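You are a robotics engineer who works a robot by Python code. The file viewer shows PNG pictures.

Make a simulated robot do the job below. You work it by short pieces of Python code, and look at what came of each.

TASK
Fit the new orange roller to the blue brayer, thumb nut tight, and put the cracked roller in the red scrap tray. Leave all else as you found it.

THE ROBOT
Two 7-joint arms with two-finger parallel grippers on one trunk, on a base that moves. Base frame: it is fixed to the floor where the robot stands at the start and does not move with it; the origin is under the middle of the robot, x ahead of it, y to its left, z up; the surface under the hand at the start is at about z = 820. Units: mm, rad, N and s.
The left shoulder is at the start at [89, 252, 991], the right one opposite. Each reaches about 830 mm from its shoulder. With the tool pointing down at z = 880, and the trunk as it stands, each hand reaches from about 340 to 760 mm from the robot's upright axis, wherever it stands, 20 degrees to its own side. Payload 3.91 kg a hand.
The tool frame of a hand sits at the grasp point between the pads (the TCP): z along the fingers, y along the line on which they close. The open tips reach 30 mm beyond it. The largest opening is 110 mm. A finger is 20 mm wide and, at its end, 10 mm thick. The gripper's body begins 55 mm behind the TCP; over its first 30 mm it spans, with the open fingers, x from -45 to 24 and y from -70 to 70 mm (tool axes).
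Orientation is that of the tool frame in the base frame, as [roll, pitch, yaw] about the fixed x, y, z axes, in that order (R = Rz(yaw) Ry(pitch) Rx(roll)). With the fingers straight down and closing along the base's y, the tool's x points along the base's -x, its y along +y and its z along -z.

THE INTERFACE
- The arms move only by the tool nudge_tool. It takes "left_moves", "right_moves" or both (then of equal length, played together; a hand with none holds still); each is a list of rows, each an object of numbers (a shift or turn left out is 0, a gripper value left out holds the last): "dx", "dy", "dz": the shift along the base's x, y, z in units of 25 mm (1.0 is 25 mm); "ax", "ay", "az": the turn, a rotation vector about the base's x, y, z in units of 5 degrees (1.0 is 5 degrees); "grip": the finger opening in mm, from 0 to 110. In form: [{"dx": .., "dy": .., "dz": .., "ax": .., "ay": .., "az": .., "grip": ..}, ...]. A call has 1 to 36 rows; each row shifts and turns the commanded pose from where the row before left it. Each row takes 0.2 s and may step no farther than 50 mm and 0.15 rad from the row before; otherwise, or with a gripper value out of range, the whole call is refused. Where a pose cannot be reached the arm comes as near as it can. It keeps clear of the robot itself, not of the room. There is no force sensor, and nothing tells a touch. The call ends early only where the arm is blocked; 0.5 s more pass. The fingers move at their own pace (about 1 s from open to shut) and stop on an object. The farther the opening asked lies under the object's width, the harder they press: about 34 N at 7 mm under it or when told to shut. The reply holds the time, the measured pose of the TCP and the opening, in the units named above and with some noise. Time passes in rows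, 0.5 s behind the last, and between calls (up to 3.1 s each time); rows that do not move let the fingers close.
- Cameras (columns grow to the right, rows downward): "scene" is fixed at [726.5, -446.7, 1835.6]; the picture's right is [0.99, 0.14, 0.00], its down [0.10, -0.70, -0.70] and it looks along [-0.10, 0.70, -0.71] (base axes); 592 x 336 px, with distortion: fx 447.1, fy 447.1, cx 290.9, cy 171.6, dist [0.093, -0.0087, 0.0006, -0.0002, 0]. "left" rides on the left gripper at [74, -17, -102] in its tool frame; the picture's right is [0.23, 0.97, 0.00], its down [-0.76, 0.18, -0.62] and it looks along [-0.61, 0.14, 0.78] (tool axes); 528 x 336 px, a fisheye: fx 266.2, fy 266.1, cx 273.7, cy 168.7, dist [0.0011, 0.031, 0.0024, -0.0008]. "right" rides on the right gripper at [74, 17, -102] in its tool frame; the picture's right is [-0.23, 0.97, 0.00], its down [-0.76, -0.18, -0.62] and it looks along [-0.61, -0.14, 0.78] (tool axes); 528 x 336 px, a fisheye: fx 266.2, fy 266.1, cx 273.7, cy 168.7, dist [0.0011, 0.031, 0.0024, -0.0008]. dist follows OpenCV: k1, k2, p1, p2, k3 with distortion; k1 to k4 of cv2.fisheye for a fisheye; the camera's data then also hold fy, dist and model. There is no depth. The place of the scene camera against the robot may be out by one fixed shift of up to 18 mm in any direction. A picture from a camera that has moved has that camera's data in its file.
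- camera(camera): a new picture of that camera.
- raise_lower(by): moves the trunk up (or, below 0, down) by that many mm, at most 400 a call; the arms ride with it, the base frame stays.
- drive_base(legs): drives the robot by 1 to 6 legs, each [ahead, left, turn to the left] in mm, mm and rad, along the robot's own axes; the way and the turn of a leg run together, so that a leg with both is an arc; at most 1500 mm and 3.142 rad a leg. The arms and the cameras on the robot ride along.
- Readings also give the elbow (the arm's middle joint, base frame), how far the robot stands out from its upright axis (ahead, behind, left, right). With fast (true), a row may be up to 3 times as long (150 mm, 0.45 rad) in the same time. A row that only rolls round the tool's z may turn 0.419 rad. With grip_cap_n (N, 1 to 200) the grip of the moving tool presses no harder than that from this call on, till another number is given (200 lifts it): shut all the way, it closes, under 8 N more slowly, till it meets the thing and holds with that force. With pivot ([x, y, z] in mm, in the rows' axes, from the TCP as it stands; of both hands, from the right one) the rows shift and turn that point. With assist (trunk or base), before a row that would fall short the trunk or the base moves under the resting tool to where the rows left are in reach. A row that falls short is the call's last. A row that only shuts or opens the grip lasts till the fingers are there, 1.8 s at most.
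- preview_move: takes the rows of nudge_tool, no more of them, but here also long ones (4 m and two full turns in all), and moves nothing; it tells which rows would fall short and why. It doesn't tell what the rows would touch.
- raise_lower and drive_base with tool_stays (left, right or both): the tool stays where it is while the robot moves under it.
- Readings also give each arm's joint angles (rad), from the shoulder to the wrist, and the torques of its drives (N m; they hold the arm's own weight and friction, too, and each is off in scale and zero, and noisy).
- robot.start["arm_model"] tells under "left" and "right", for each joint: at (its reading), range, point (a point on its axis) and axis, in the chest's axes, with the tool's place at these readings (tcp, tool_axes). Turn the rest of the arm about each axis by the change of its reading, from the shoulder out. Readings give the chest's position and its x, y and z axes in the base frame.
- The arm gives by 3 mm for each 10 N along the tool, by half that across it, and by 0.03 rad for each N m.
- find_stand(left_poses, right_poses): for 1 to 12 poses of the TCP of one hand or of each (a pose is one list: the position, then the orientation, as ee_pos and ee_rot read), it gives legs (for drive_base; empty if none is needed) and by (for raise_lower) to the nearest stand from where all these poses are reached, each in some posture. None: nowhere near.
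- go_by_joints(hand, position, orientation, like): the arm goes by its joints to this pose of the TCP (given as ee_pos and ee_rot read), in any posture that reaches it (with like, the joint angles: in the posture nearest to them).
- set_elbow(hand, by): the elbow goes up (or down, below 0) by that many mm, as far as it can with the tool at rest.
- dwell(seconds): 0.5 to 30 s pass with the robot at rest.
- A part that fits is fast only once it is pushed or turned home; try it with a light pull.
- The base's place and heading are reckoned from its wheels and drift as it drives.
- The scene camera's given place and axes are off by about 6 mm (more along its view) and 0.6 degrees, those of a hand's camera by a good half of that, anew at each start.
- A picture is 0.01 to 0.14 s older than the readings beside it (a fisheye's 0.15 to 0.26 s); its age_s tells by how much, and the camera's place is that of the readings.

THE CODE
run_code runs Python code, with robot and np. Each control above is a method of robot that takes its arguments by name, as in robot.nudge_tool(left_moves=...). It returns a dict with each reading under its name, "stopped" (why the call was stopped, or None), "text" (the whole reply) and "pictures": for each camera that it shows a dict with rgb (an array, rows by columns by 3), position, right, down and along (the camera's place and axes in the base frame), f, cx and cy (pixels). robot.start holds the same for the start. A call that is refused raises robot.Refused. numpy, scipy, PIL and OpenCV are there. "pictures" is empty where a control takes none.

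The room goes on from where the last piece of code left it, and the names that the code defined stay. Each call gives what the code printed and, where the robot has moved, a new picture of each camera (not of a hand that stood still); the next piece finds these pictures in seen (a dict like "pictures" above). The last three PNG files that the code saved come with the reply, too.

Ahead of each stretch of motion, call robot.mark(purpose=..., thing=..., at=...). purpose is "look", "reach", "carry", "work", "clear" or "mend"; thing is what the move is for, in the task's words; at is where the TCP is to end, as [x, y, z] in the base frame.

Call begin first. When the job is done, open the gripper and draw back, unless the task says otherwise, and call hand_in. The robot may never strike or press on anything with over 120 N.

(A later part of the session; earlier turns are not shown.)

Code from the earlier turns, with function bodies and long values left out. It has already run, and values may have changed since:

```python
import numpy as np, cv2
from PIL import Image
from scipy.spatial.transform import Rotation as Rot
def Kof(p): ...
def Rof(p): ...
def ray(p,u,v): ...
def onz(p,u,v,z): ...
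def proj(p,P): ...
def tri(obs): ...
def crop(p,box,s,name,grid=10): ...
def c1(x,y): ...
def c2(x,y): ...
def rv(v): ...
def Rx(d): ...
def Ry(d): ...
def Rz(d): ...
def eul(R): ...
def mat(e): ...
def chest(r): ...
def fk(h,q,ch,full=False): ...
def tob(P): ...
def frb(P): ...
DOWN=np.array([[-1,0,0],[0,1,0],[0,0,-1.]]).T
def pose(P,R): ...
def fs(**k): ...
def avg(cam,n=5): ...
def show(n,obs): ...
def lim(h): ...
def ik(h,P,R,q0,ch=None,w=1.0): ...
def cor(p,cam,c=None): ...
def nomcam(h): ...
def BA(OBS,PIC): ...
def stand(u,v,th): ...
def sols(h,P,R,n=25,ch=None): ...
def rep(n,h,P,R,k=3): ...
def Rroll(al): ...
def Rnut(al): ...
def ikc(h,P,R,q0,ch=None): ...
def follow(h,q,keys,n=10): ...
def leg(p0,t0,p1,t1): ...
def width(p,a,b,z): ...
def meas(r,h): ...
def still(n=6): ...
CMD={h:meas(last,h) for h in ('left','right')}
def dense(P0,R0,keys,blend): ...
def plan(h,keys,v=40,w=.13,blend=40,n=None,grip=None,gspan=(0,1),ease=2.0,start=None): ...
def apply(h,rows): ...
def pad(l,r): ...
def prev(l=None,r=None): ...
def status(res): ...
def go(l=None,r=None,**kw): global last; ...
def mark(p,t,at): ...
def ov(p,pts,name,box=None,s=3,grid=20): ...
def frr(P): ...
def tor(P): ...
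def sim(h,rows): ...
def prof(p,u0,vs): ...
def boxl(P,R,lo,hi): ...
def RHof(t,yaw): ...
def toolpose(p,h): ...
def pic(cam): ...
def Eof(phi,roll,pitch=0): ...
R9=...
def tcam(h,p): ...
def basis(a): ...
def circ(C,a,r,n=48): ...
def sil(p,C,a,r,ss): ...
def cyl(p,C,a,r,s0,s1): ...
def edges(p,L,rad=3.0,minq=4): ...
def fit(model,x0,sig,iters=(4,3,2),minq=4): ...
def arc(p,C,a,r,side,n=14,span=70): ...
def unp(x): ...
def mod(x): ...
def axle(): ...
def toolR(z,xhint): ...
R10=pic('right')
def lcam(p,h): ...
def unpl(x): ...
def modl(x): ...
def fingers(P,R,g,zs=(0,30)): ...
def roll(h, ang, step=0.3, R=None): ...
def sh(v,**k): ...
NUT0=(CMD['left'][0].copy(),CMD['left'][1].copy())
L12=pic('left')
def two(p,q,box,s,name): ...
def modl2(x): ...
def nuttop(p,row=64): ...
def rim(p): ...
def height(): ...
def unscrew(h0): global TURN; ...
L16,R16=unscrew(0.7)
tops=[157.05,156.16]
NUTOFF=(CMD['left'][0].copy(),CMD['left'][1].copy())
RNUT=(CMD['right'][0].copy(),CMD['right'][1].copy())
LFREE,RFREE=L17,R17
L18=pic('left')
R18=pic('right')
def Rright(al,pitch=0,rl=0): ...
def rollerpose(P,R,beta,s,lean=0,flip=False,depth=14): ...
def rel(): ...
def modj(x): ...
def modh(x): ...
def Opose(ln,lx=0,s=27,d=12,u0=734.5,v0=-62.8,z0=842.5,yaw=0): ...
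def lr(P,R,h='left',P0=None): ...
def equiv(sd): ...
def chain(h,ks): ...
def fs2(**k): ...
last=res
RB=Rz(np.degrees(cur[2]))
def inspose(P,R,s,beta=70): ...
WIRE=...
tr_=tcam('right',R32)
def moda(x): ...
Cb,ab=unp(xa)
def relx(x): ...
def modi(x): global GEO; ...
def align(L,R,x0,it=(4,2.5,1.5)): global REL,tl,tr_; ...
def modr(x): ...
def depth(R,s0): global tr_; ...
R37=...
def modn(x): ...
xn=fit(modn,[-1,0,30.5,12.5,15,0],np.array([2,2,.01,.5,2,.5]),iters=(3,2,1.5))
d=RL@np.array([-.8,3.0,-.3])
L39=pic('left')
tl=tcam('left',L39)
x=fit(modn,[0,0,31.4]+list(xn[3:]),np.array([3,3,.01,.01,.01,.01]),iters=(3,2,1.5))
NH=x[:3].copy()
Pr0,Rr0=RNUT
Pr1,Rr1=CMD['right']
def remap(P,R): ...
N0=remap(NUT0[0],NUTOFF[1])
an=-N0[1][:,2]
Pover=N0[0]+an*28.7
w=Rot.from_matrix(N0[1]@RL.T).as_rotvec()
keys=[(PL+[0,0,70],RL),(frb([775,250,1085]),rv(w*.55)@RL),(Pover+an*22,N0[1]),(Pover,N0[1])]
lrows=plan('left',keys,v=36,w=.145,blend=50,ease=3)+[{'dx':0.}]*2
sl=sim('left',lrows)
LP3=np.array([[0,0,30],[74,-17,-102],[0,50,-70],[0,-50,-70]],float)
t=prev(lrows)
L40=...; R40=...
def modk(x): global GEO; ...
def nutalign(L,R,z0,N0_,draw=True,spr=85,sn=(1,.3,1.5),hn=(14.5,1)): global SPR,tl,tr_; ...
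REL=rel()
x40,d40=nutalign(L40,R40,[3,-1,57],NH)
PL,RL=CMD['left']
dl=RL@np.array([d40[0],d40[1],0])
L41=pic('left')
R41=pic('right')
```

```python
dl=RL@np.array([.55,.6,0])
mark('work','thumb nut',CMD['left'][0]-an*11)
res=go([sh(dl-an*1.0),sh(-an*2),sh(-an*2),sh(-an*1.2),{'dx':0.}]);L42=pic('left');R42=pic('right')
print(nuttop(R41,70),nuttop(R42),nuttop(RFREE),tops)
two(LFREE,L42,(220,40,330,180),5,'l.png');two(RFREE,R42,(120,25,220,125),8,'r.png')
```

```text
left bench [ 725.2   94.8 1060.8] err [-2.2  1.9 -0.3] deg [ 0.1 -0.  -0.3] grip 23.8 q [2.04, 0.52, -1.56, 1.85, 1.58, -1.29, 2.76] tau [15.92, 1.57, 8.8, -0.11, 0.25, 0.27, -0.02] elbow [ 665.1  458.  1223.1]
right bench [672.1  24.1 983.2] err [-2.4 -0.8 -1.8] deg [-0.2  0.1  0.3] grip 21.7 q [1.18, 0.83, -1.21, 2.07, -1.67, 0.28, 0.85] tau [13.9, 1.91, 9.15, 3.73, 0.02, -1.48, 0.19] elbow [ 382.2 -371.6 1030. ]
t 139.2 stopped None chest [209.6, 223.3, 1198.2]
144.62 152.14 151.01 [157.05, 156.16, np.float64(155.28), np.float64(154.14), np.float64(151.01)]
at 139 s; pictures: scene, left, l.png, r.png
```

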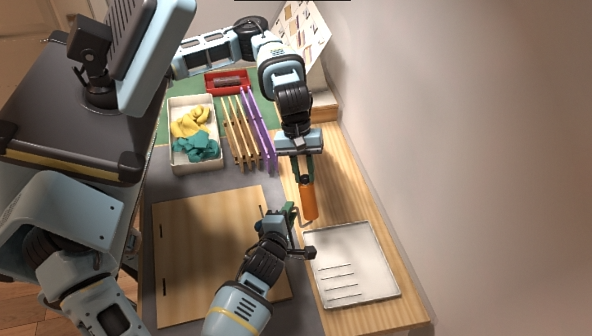

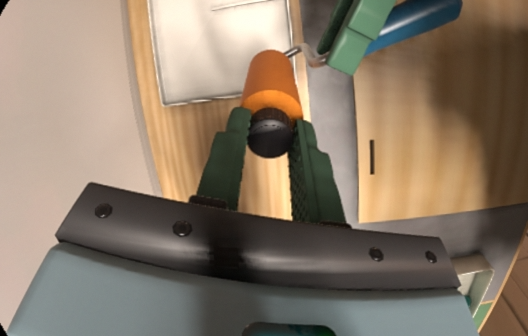

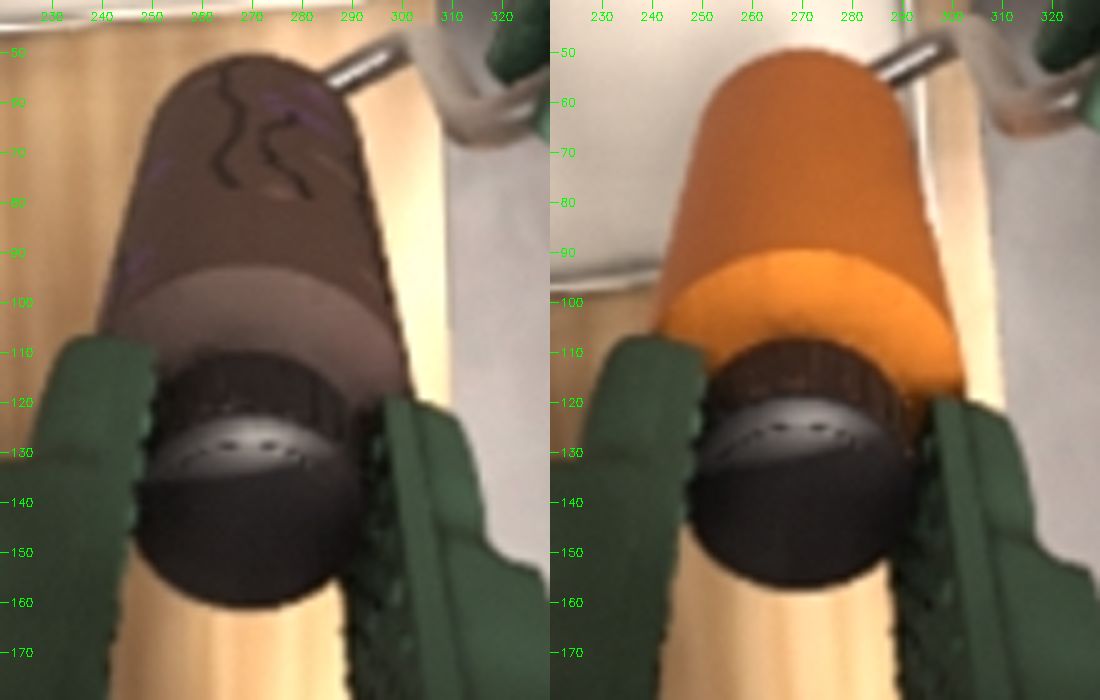

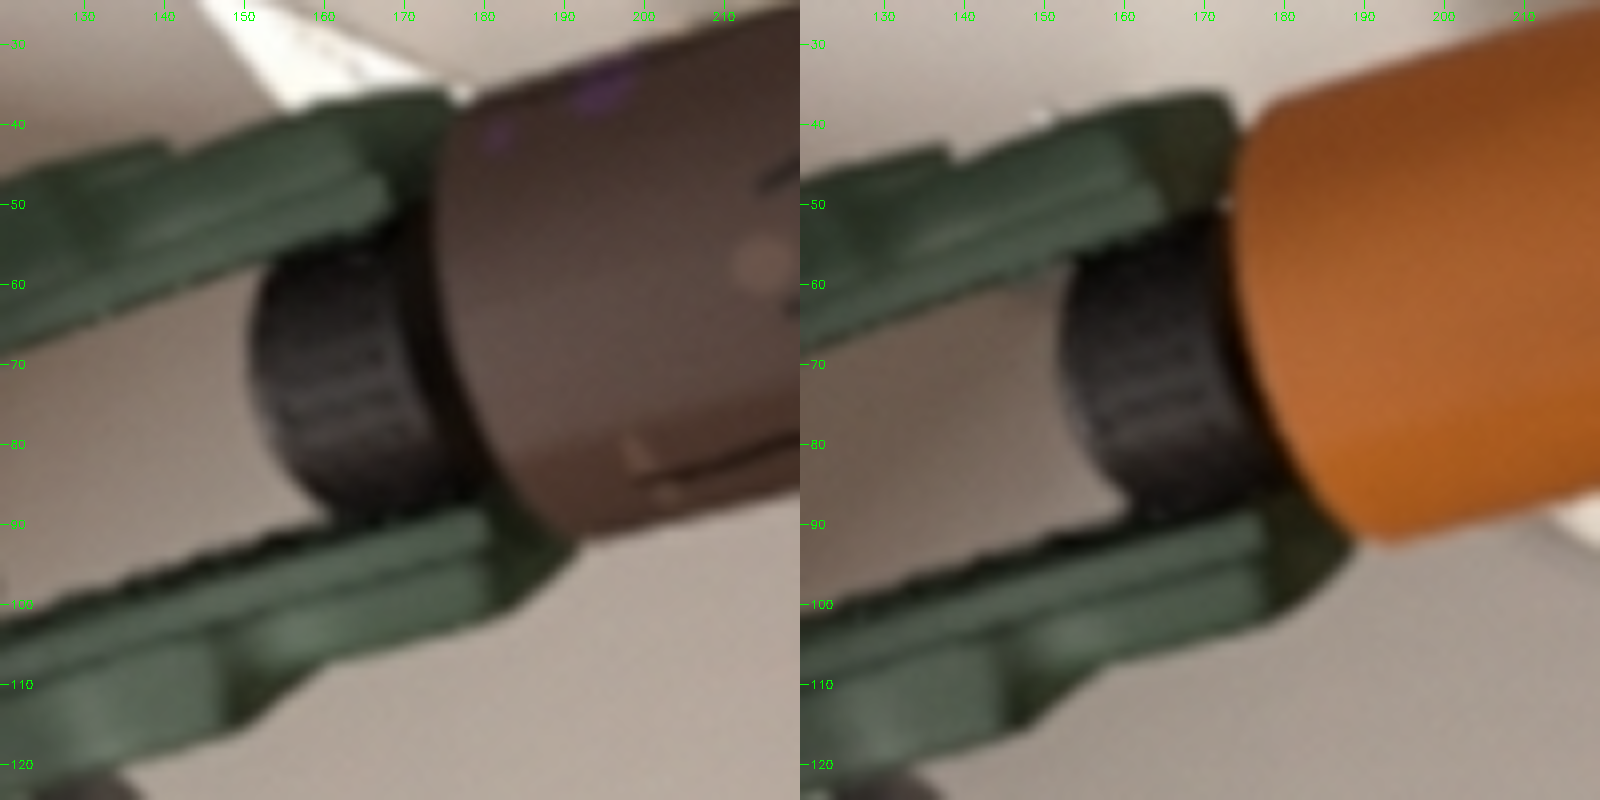

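```python
H0=CMD['left'][0].copy()
def hh(): return float((CMD['left'][0]-H0)@an)
res=go([sh(-an*1.8),sh(-an*1.5)]+roll('left',-5.5,.28));L43=pic('left');R43=pic('right');TT=5.5
print(nuttop(R43),hh())
res=go([sh(an*2),sh(an*2)]);L44=pic('left');R44=pic('right');print(nuttop(R44),hh())
two(L43,L44,(220,40,330,180),5,'l.png');two(R43,R44,(120,25,220,125),8,'r.png')
```

```text
left bench [ 727.7   93.4 1057.4] err [-0.1  1.5 -0.6] deg [-0.1  0.1 -0.1] grip 23.8 q [2.04, 0.52, -1.53, 1.85, 1.58, -1.31, -2.74] tau [16.25, 1.66, 9.12, -0.98, 0.01, 0.36, -0.04] elbow [ 669.7  455.7 1216.5]
right bench [672.5  23.5 983.1] err [-2.  -1.4 -1.9] deg [-0.1  0.2 -0. ] grip 21.7 q [1.18, 0.83, -1.2, 2.09, -1.71, 0.29, 0.9] tau [14.6, 2.13, 8.48, 5.3, 0.15, -1.53, -0.01] elbow [ 383.6 -373.8 1025.4]
t 144.4 stopped None chest [210.3, 224.8, 1194.9]
156.6 -3.300000000000015
left bench [ 726.    95.4 1059.9] err [-1.4  2.2 -1.9] deg [-0.  -0.  -0.1] grip 23.8 q [2.04, 0.52, -1.53, 1.85, 1.58, -1.31, -2.74] tau [18.63, 3.22, 10.42, -1.05, -0.23, 0.08, 0.03] elbow [ 664.5  461.2 1216.9]
right bench [672.7  25.5 985.5] err [-1.7  0.6  0.5] deg [ 0.   0.1 -0. ] grip 21.7 q [1.18, 0.83, -1.2, 2.09, -1.71, 0.28, 0.89] tau [12.04, 3.21, 6.81, 3.53, -0.07, -0.65, 0.1] elbow [ 383.6 -373.8 1025.4]
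t 145.1 stopped None chest [210.3, 224.8, 1194.9]
156.14 0.6999999999999293
at 145 s; pictures: scene, left, l.png, r.png
```

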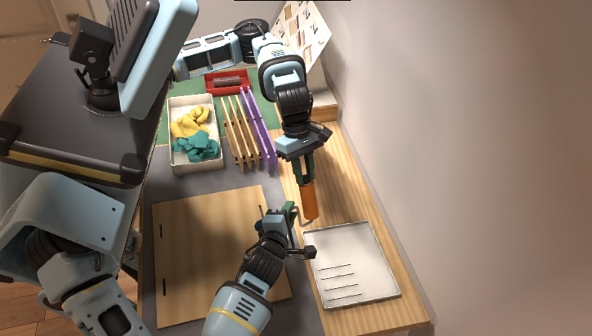

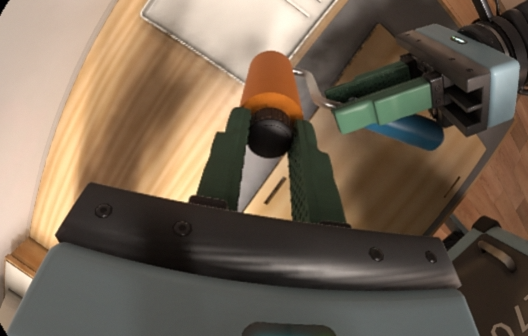

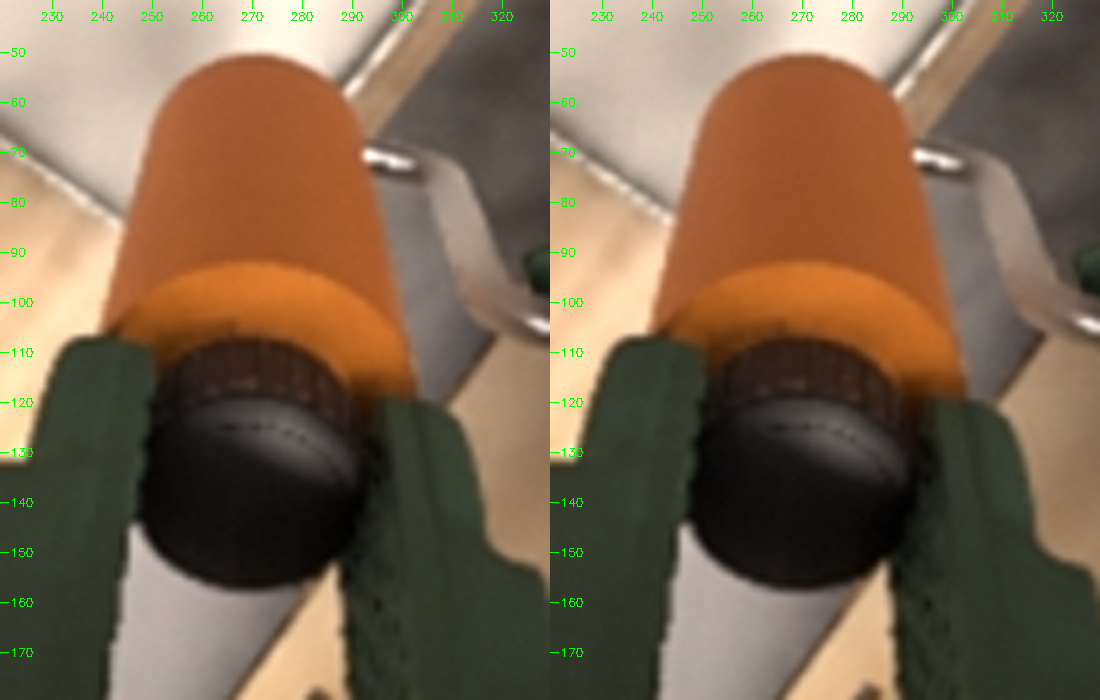

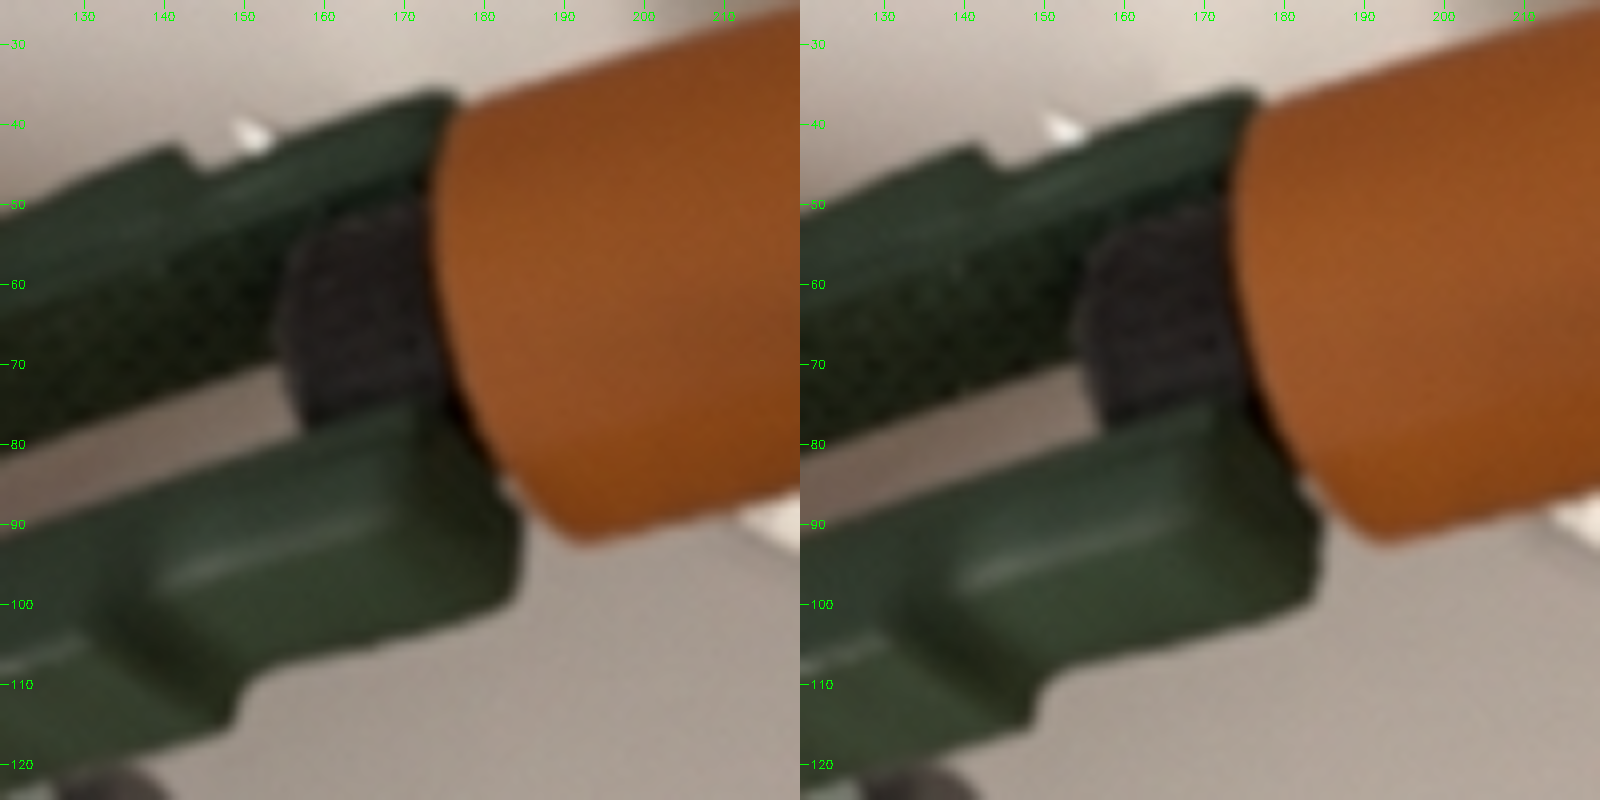

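```python
def regrip(h0):
    mark('work','thumb nut',H0+an*h0)
    res=go([sh(an*(h0-hh()),grip=34.),{'dx':0.}]+roll('left',5.5,.4)+[{'grip':0.}])
    L=pic('left');R=pic('right');print('turns in',TT/6.283,'top',nuttop(R),'rim',rim(L));return L,R
for k in range(2):
    La,Ra=regrip(-2.3-(TT-5.5)/6.283)
    res=go([sh(-an*.8)]+roll('left',-5.5,.36));TT+=5.5
La,Ra=regrip(-2.3-(TT-5.5)/6.283)
two(L16,La,(220,40,330,180),5,'l.png');two(R16,Ra,(120,25,220,125),8,'r.png')
```

```text
left bench [ 725.5   94.2 1058. ] err [-2.2  1.9 -0.9] deg [-0.1  0.1 -0.4] grip 23.8 q [2.06, 0.52, -1.56, 1.85, 1.59, -1.29, 2.76] tau [16.66, 1.21, 9.42, -0.56, 0.02, 0.41, 0.05] elbow [ 665.6  457.  1223. ]
right bench [673.2  24.6 985.1] err [-1.3 -0.3  0.1] deg [-0.1  0.2  0.1] grip 21.7 q [1.18, 0.83, -1.2, 2.09, -1.7, 0.28, 0.89] tau [13.23, 1.77, 8.98, 5.1, 0.17, -1.28, 0.11] elbow [ 383.6 -373.8 1025.4]
t 149.4 stopped None chest [210.3, 224.8, 1195.0]
turns in 0.8753780041381505 top 154.79 rim 91.92
left bench [ 726.3   94.1 1056.8] err [-1.4  2.1 -1.4] deg [-0.2  0.1 -0.4] grip 23.8 q [2.03, 0.52, -1.54, 1.85, 1.58, -1.3, -2.74] tau [16.82, 2.23, 8.94, -1.29, -0.13, 0.07, 0.01] elbow [ 662.1  459.7 1218.6]
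right bench [673.8  24.8 985. ] err [-0.7 -0.1  0. ] deg [-0.2  0.2  0.1] grip 21.7 q [1.18, 0.83, -1.2, 2.08, -1.7, 0.28, 0.88] tau [13.52, 2.01, 8.49, 5.42, 0.17, -1.45, 0.06] elbow [ 383.9 -374.6 1028.1]
t 153.5 stopped None chest [209.1, 224.3, 1195.8]
left bench [ 726.1   94.1 1057.1] err [-1.7  2.1 -1. ] deg [ 0.1  0.1 -0.5] grip 23.8 q [2.04, 0.52, -1.56, 1.85, 1.58, -1.29, 2.76] tau [16.9, 1.9, 9.38, -0.69, -0.05, 0.41, -0.02] elbow [ 663.7  460.2 1223.5]
right bench [673.2  24.6 985.2] err [-1.2 -0.3  0.2] deg [-0.   0.1  0.1] grip 21.7 q [1.18, 0.83, -1.21, 2.08, -1.69, 0.28, 0.87] tau [13.24, 1.56, 8.42, 4.52, 0.12, -1.37, 0.11] elbow [ 383.7 -375.5 1029.4]
t 158.0 stopped None chest [209.6, 224.9, 1196.6]
turns in 1.750756008276301 top 155.94 rim 91.6
left bench [ 727.    94.2 1056.8] err [-0.9  2.4 -0.6] deg [ 0.   0.1 -0.4] grip 23.8 q [2.04, 0.52, -1.55, 1.85, 1.58, -1.3, -2.74] tau [16.43, 0.8, 9.33, -0.57, 0.2, 0.34, 0.08] elbow [ 665.   453.9 1218.5]
right bench [672.9  24.6 985.2] err [-1.5 -0.3  0.2] deg [0.1 0.  0.1] grip 21.7 q [1.18, 0.83, -1.2, 2.08, -1.69, 0.28, 0.87] tau [13.5, 1.65, 8.41, 4.77, -0.02, -1.19, 0.11] elbow [ 384.1 -372.  1028. ]
t 162.2 stopped None chest [210.0, 223.2, 1195.2]
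left bench [ 726.6   93.  1056.2] err [-1.3  1.3 -1.1] deg [ 0.3 -0.   0.1] grip 23.8 q [2.04, 0.51, -1.56, 1.85, 1.58, -1.29, 2.77] tau [16.89, 1.46, 9.18, -0.46, 0.12, 0.36, 0.0] elbow [ 662.9  457.5 1226.2]
right bench [673.1  24.5 985.2] err [-1.4 -0.4  0.2] deg [-0.1  0.1  0.1] grip 21.7 q [1.18, 0.83, -1.21, 2.07, -1.68, 0.27, 0.86] tau [13.2, 1.8, 8.67, 4.95, 0.06, -1.35, -0.01] elbow [ 379.8 -374.7 1031.3]
t 166.8 stopped None chest [208.3, 224.1, 1199.1]
turns in 2.6261340124144517 top 157.04 rim 93.22
at 167 s; pictures: scene, left, l.png, r.png
```

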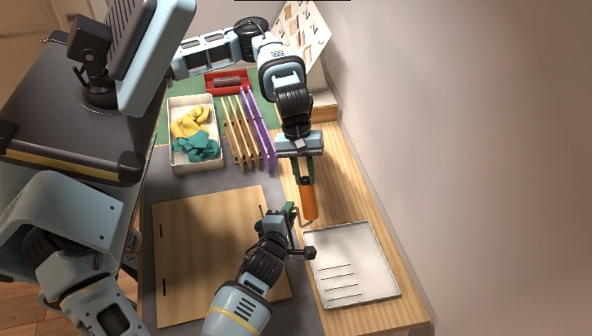

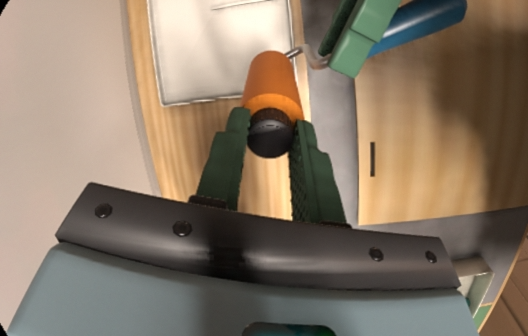

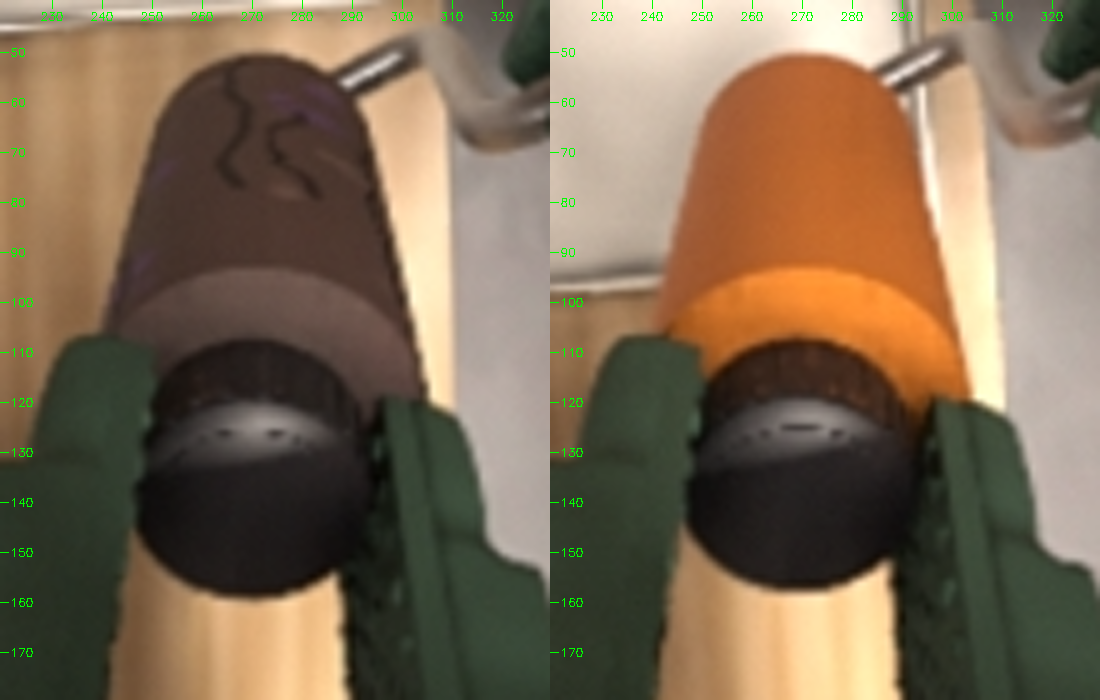

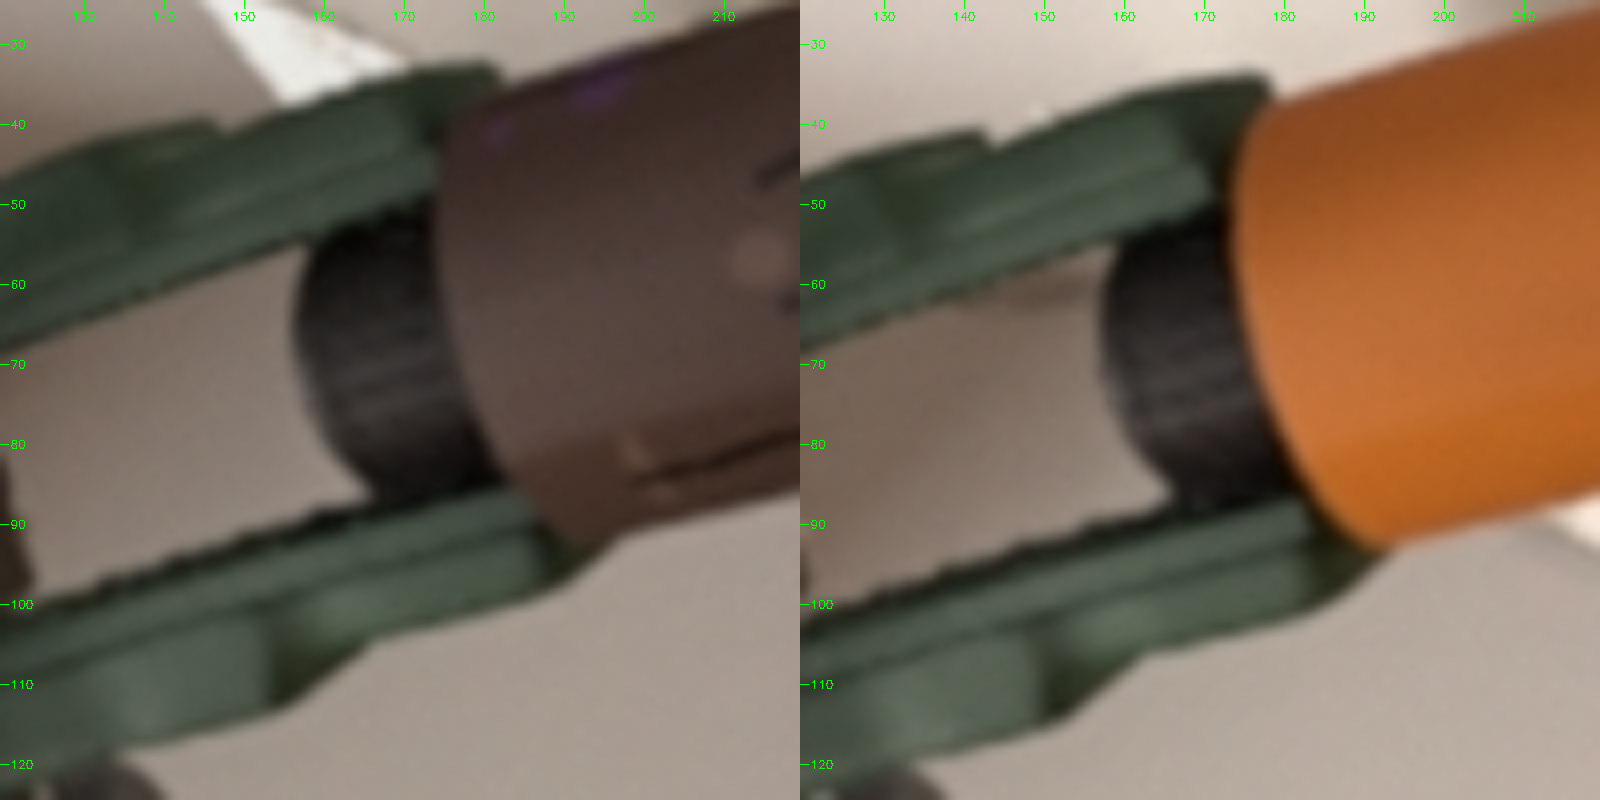

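```python
def quiet(l):
    global last
    res=robot.nudge_tool(left_moves=l);last=res;apply('left',l)
    if res['stopped']: print(res['stopped'])
    return res
def turn(a,step=.3):
    global TT
    res=quiet(roll('left',-a,step));TT+=a;P,R=meas(res,'left');Pr,Rr=meas(res,'right')
    print('in %.2f'%(TT/6.283),'j7',res['left_joint angles'][6],'tauL',res['left_joint torques'][3:],'tauR',res['right_joint torques'][3:],'lag %.3f'%(Rot.from_matrix(R@CMD['left'][1].T).as_rotvec()@an),'grip',res['left_grip_width'],res['right_grip_width'],res['stopped'])
    return res
res=quiet([sh(-an*.7)]+roll('left',-3.6,.36));TT+=3.6;print(res['left_joint torques'],res['left_joint angles'][6])
while abs(res['left_joint torques'][6])<.15 and res['left_joint angles'][6]>-2.5:
    res=turn(.45)
La=pic('left');Ra=pic('right');two(R37,Ra,(120,0,400,140),3,'r.png');two(L12,La,(220,40,330,180),5,'l.png')
```

```text
[16.73, 1.35, 9.36, -1.4, -0.17, 0.09, -0.03] -0.838
in 3.27 j7 -1.29 tauL [-0.33, -0.08, 0.54, 0.05] tauR [4.87, 0.03, -1.34, -0.08] lag -0.007 grip 23.8 21.7 None
in 3.34 j7 -1.738 tauL [-1.44, -0.12, 0.12, -0.05] tauR [5.19, 0.18, -1.13, 0.03] lag -0.004 grip 23.8 21.7 None
in 3.41 j7 -2.185 tauL [-1.54, -0.33, 0.22, -0.05] tauR [3.98, 0.03, -0.75, 0.12] lag -0.005 grip 23.8 21.7 None
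in 3.49 j7 -2.637 tauL [-0.35, -0.27, 0.55, 0.09] tauR [5.28, 0.07, -1.08, 0.14] lag -0.003 grip 23.8 21.7 None
at 174 s; pictures: scene, left, r.png, l.png
```

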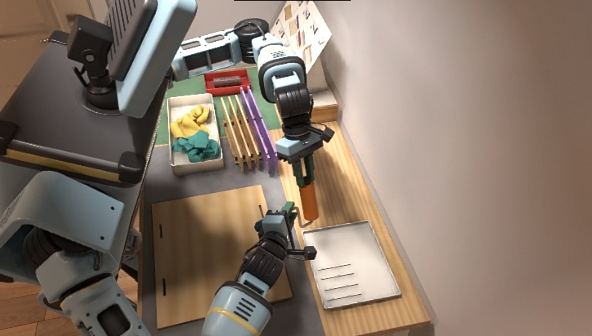

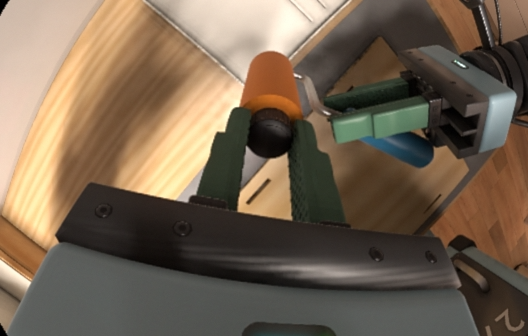

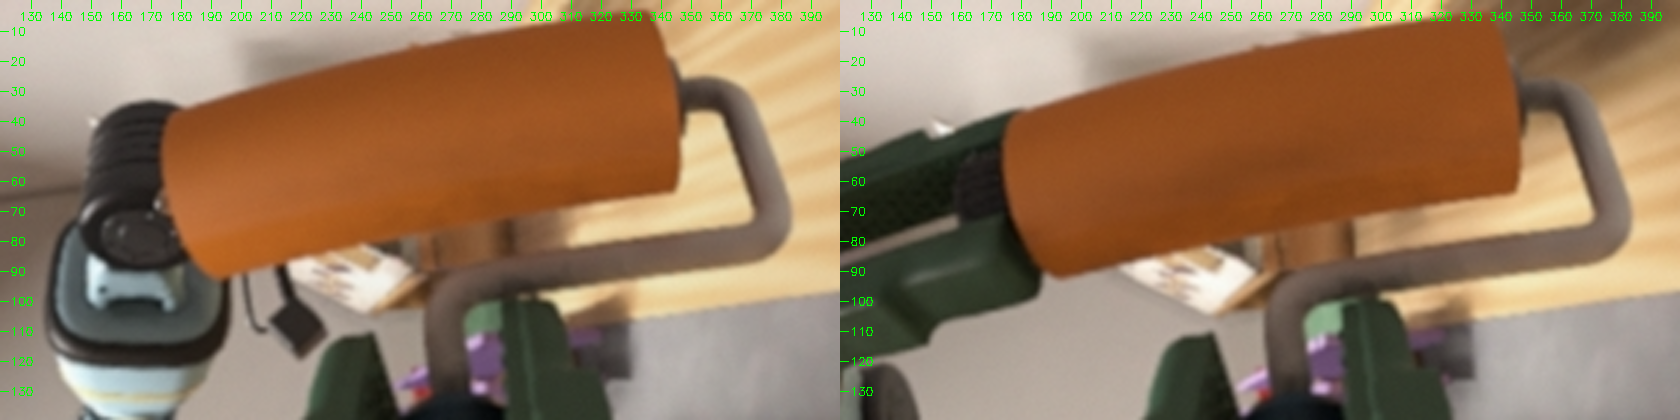

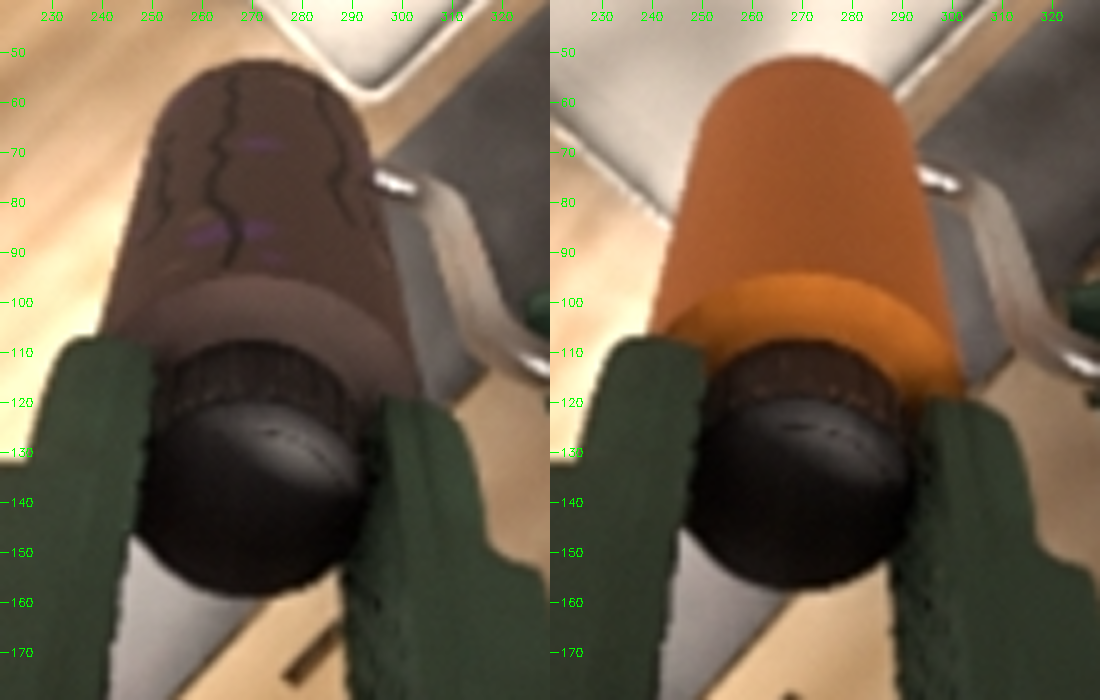

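```python
res=turn(.27)
if res['left_joint torques'][6]>-.15:
    h0=-2.3-(TT-5.5)/6.283
    res=go([sh(an*(h0-hh()),grip=34.),{'dx':0.}]+roll('left',3.9,.4)+[{'grip':0.}])
    Lb=pic('left');Rb=pic('right');PICS=[Lb]
    while abs(res['left_joint torques'][6])<.15 and res['left_joint angles'][6]>-2.5:
        res=turn(.35);PICS.append(pic('left'))
La=pic('left');Ra=pic('right');two(R37,Ra,(120,0,400,140),3,'r.png');two(L12,La,(220,40,330,180),5,'l.png')
```

```text
in 3.53 j7 -2.906 tauL [-1.09, -0.12, 0.42, -0.02] tauR [5.36, 0.14, -1.14, 0.09] lag -0.001 grip 23.8 21.7 None
left bench [ 727.8   92.6 1054.9] err [-0.2  1.2 -1.5] deg [-0.1 -0.3  0. ] grip 23.8 q [2.04, 0.52, -1.56, 1.86, 1.57, -1.29, 1.0] tau [16.52, 1.85, 8.87, -1.57, -0.11, 0.23, -0.02] elbow [ 665.5  458.7 1219.7]
right bench [674.3  24.5 983.4] err [-0.2 -0.4 -1.6] deg [-0.2  0.2  0.1] grip 21.7 q [1.18, 0.83, -1.21, 2.08, -1.7, 0.28, 0.88] tau [13.73, 1.65, 8.29, 4.78, 0.16, -1.36, 0.01] elbow [ 384.9 -374.2 1028.5]
t 178.1 stopped None chest [209.6, 224.3, 1196.6]
in 3.58 j7 0.649 tauL [-1.14, -0.04, 0.24, -0.03] tauR [4.26, 0.2, -1.39, -0.04] lag -0.005 grip 23.8 21.7 None
in 3.64 j7 0.3 tauL [-0.68, -0.04, 0.21, 0.02] tauR [4.99, 0.14, -1.35, 0.12] lag -0.002 grip 23.8 21.7 None
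in 3.70 j7 -0.054 tauL [-0.84, -0.28, 0.45, 0.04] tauR [5.39, 0.12, -1.18, -0.11] lag -0.002 grip 23.8 21.7 None
in 3.75 j7 -0.398 tauL [-1.2, -0.01, 0.43, -0.04] tauR [4.8, 0.07, -1.12, 0.16] lag -0.001 grip 23.8 21.7 None
in 3.81 j7 -0.756 tauL [-1.08, 0.07, 0.48, -0.03] tauR [5.51, 0.12, -1.31, -0.06] lag -0.004 grip 23.8 21.7 None
in 3.86 j7 -1.1 tauL [-0.48, 0.29, 0.4, 0.06] tauR [4.16, 0.08, -1.37, 0.07] lag -0.007 grip 23.8 21.7 None
in 3.92 j7 -1.45 tauL [0.12, 0.35, 0.39, -0.05] tauR [4.13, 0.14, -1.53, 0.03] lag 0.002 grip 23.8 21.7 None
in 3.97 j7 -1.799 tauL [0.24, 0.2, 0.38, -0.09] tauR [4.41, 0.08, -1.49, 0.21] lag 0.005 grip 23.8 21.7 None
in 4.03 j7 -2.149 tauL [0.5, 0.27, -0.04, -0.27] tauR [3.3, 0.27, -1.65, 0.33] lag 0.005 grip 24.2 21.6 None
at 187 s; pictures: scene, left, r.png, l.png
```

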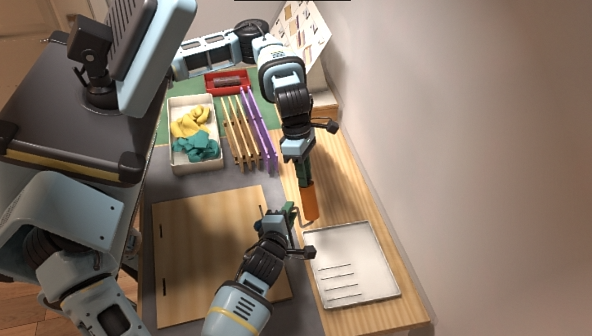

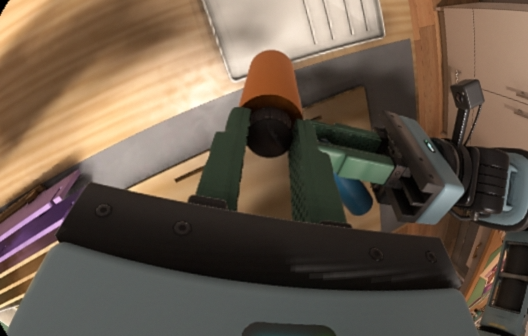

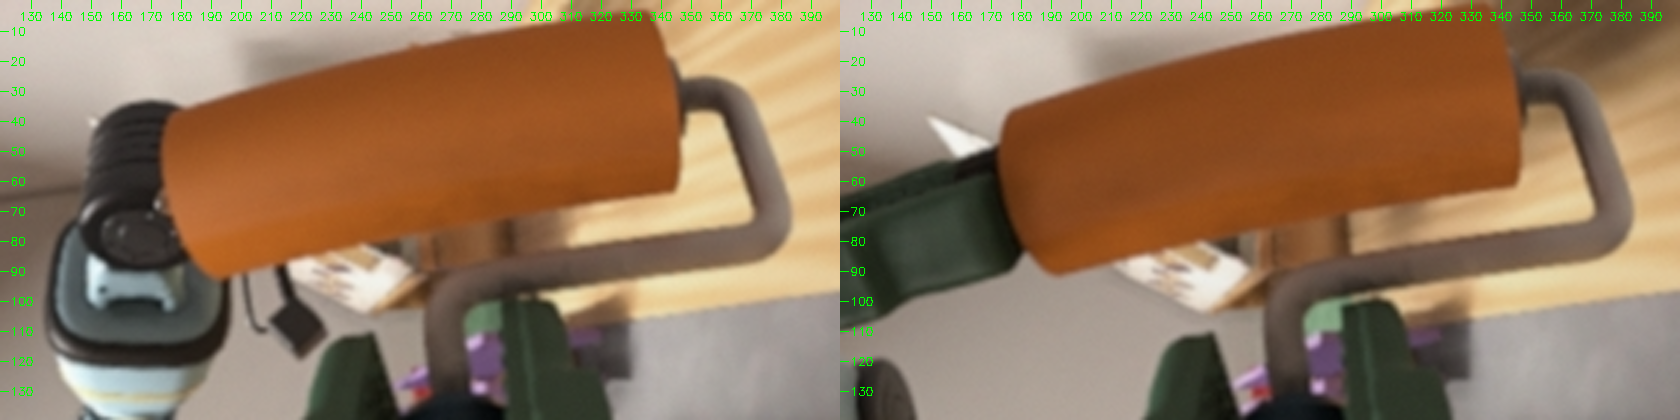

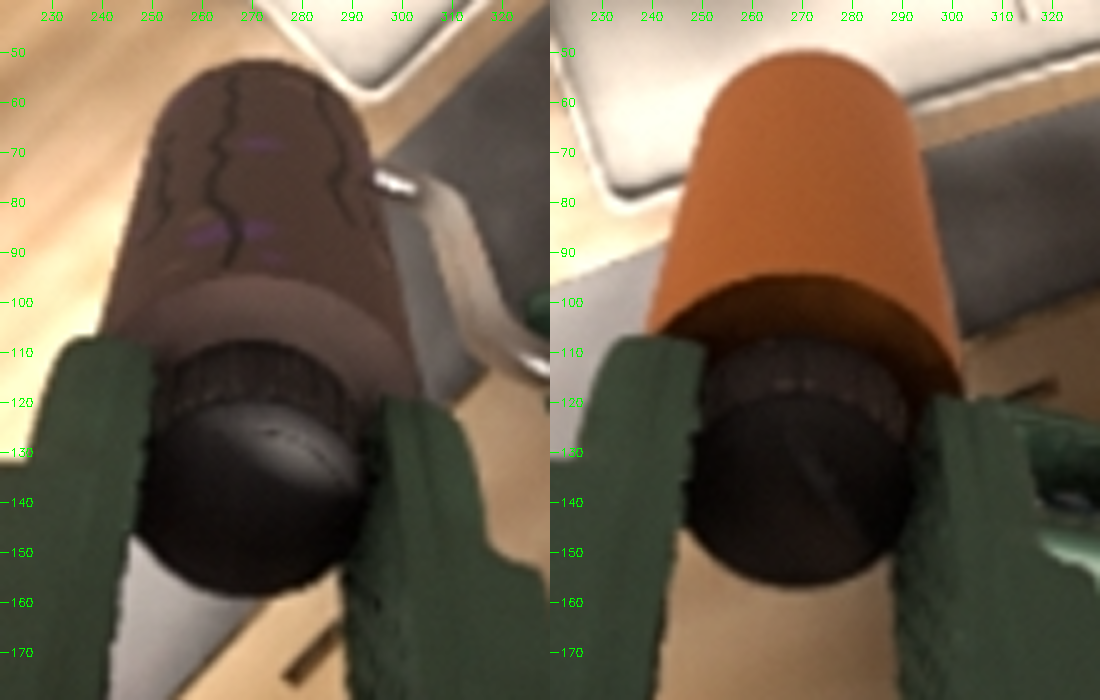

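```python
PICS.append(La)
for k in range(2):
    res=turn(.2,.1);PICS.append(pic('left'))
Ra2=pic('right');two(Ra,Ra2,(120,0,400,140),3,'r.png')
def gain(p): 
    q=dict(p);q['rgb']=(255*(p['rgb']/255.)**.5).astype(np.uint8);return q
Image.fromarray(np.hstack([crop(gain(p),(243,100,300,162),7,'l.png',10) for p in (PICS[-5],PICS[-4],PICS[-2],PICS[-1])])).save('l.png')
```

```text
in 4.06 j7 -2.351 tauL [-0.54, -0.11, -0.08, -0.25] tauR [4.27, 0.1, -1.48, 0.2] lag 0.007 grip 23.8 21.6 None
in 4.09 j7 -2.548 tauL [-0.72, -0.31, -0.7, -0.37] tauR [4.13, 0.27, -1.48, 0.24] lag 0.009 grip 23.8 21.5 None
at 189 s; pictures: scene, left, r.png, l.png
```

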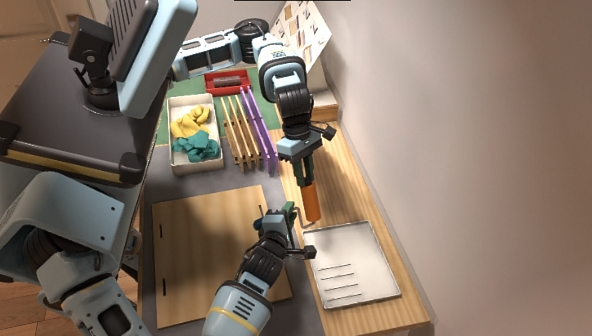

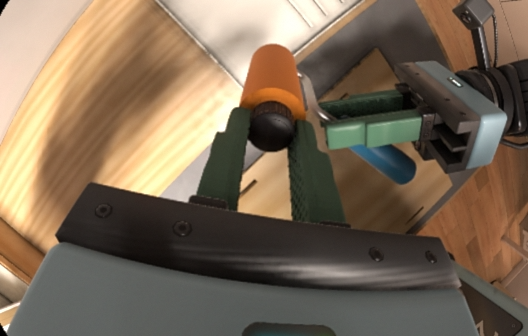

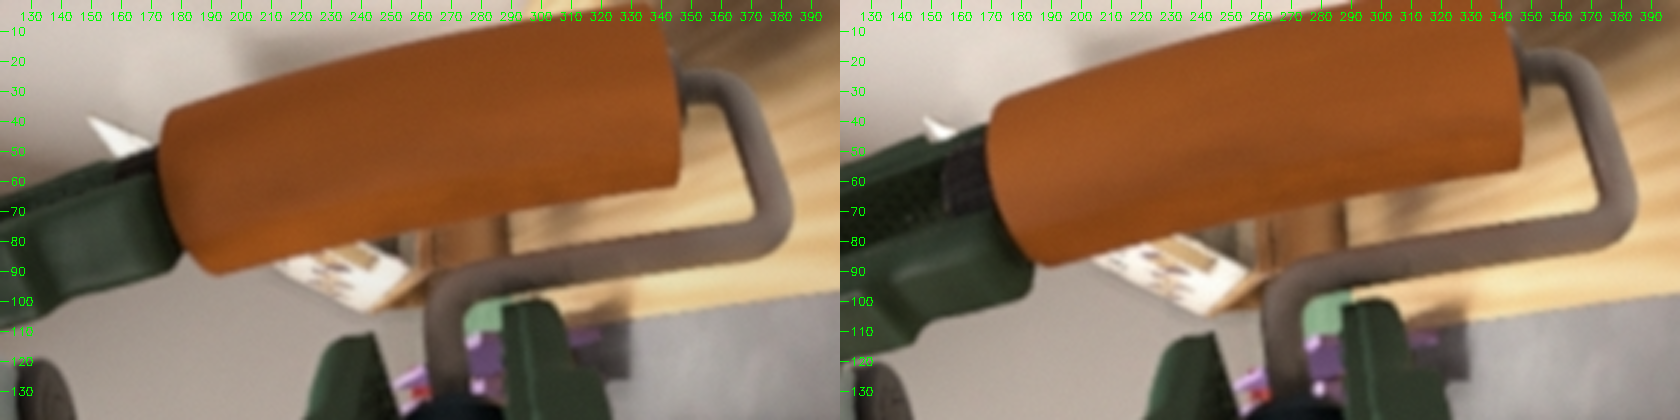

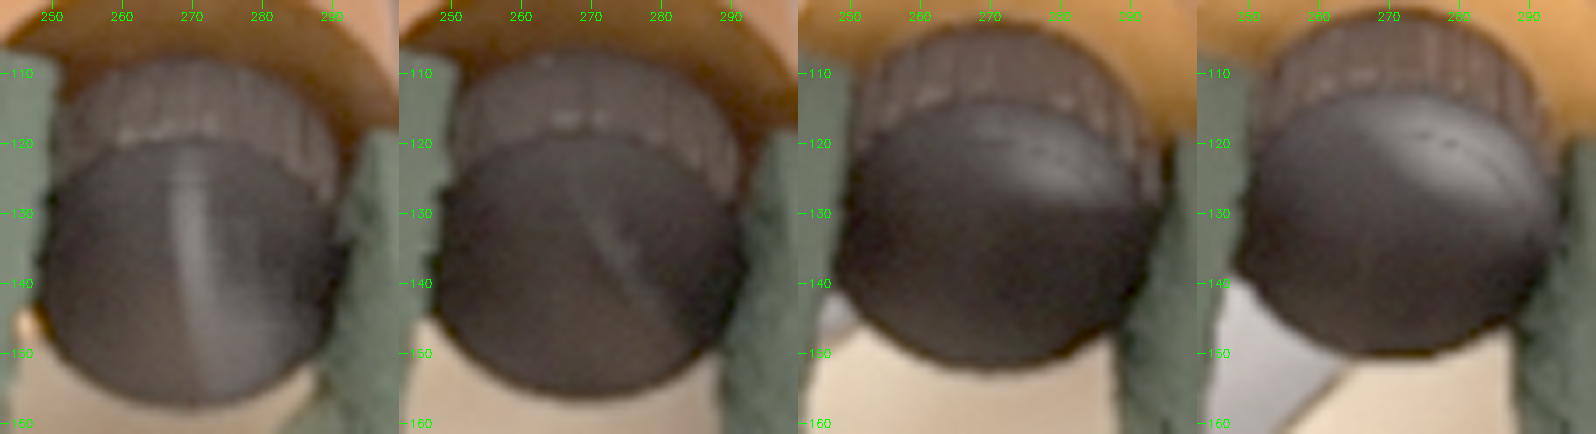

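```python
PL,RL=CMD['left']
Prest=frr([420,300,1090]);Rrest=RB@Rz(-150)@DOWN
mark('clear','thumb nut',Prest)
res=go([{'grip':44.},{'dx':0.}]);Rc=pic('right');Lc=pic('left')
lrows=plan('left',[(PL+an*50,RL),(Prest,Rrest)],v=32,w=.13,blend=40,ease=2.5)
for w_ in lrows[4:]: w_['grip']=80.
t=prev(lrows)
if 'every row' in t: res=go(lrows)
Rd=pic('right');two(R9,Rd,(130,0,400,140),3,'r.png');two(R10,Rd,(140,30,210,105),10,'a.png');print(nuttop(R10),nuttop(Rd,60))
for v in (220,210,200,190):
    Pl=frb([810,v,849]);print(v,end=' ');prev(None,chain('right',[(Pl+[0,0,50],RHof(55,0)),(Pl,RHof(55,0))]))
```

```text
left bench [ 727.5   91.8 1056.2] err [-0.4  0.4 -0.2] deg [ 0.   0.4 -0.3] grip 44.1 q [2.04, 0.51, -1.55, 1.84, 1.58, -1.3, -2.56] tau [17.16, 0.65, 9.05, -1.11, 0.02, 0.35, -0.03] elbow [ 665.6  455.2 1217.4]
right bench [673.8  23.2 983.3] err [-0.7 -1.7 -1.7] deg [-0.2 -0.   0.1] grip 21.5 q [1.18, 0.83, -1.21, 2.08, -1.7, 0.28, 0.88] tau [12.94, 1.4, 8.47, 4.75, 0.02, -1.29, 0.12] elbow [ 384.1 -375.3 1027.1]
t 190.2 stopped None chest [209.7, 224.7, 1195.8]
15 0 every row is in reach
left bench [ 714.2  359.5 1089.3] err [-0.2  1.1 -0.7] deg [-0.1  0.1 -0.2] grip 79.6 q [2.22, 1.1, -1.6, 2.05, 1.78, -1.7, -1.66] tau [12.83, -0.62, 8.11, -1.27, -0.01, -0.01, -0.01] elbow [ 566.2  627.4 1235.8]
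right bench [673.7  23.2 983.2] err [-0.8 -1.7 -1.8] deg [-0.2 -0.   0.1] grip 21.5 q [1.19, 0.83, -1.2, 2.09, -1.71, 0.28, 0.89] tau [12.91, 1.19, 8.6, 5.33, 0.09, -1.36, 0.16] elbow [ 384.8 -371.7 1025.7]
t 193.7 stopped None chest [210.2, 223.4, 1194.0]
157.56 153.84
220 0 2 every row is in reach
210 0 2 every row is in reach
200 0 2 every row is in reach
190 0 2 every row is in reach
at 194 s; pictures: scene, left, r.png, a.png
```

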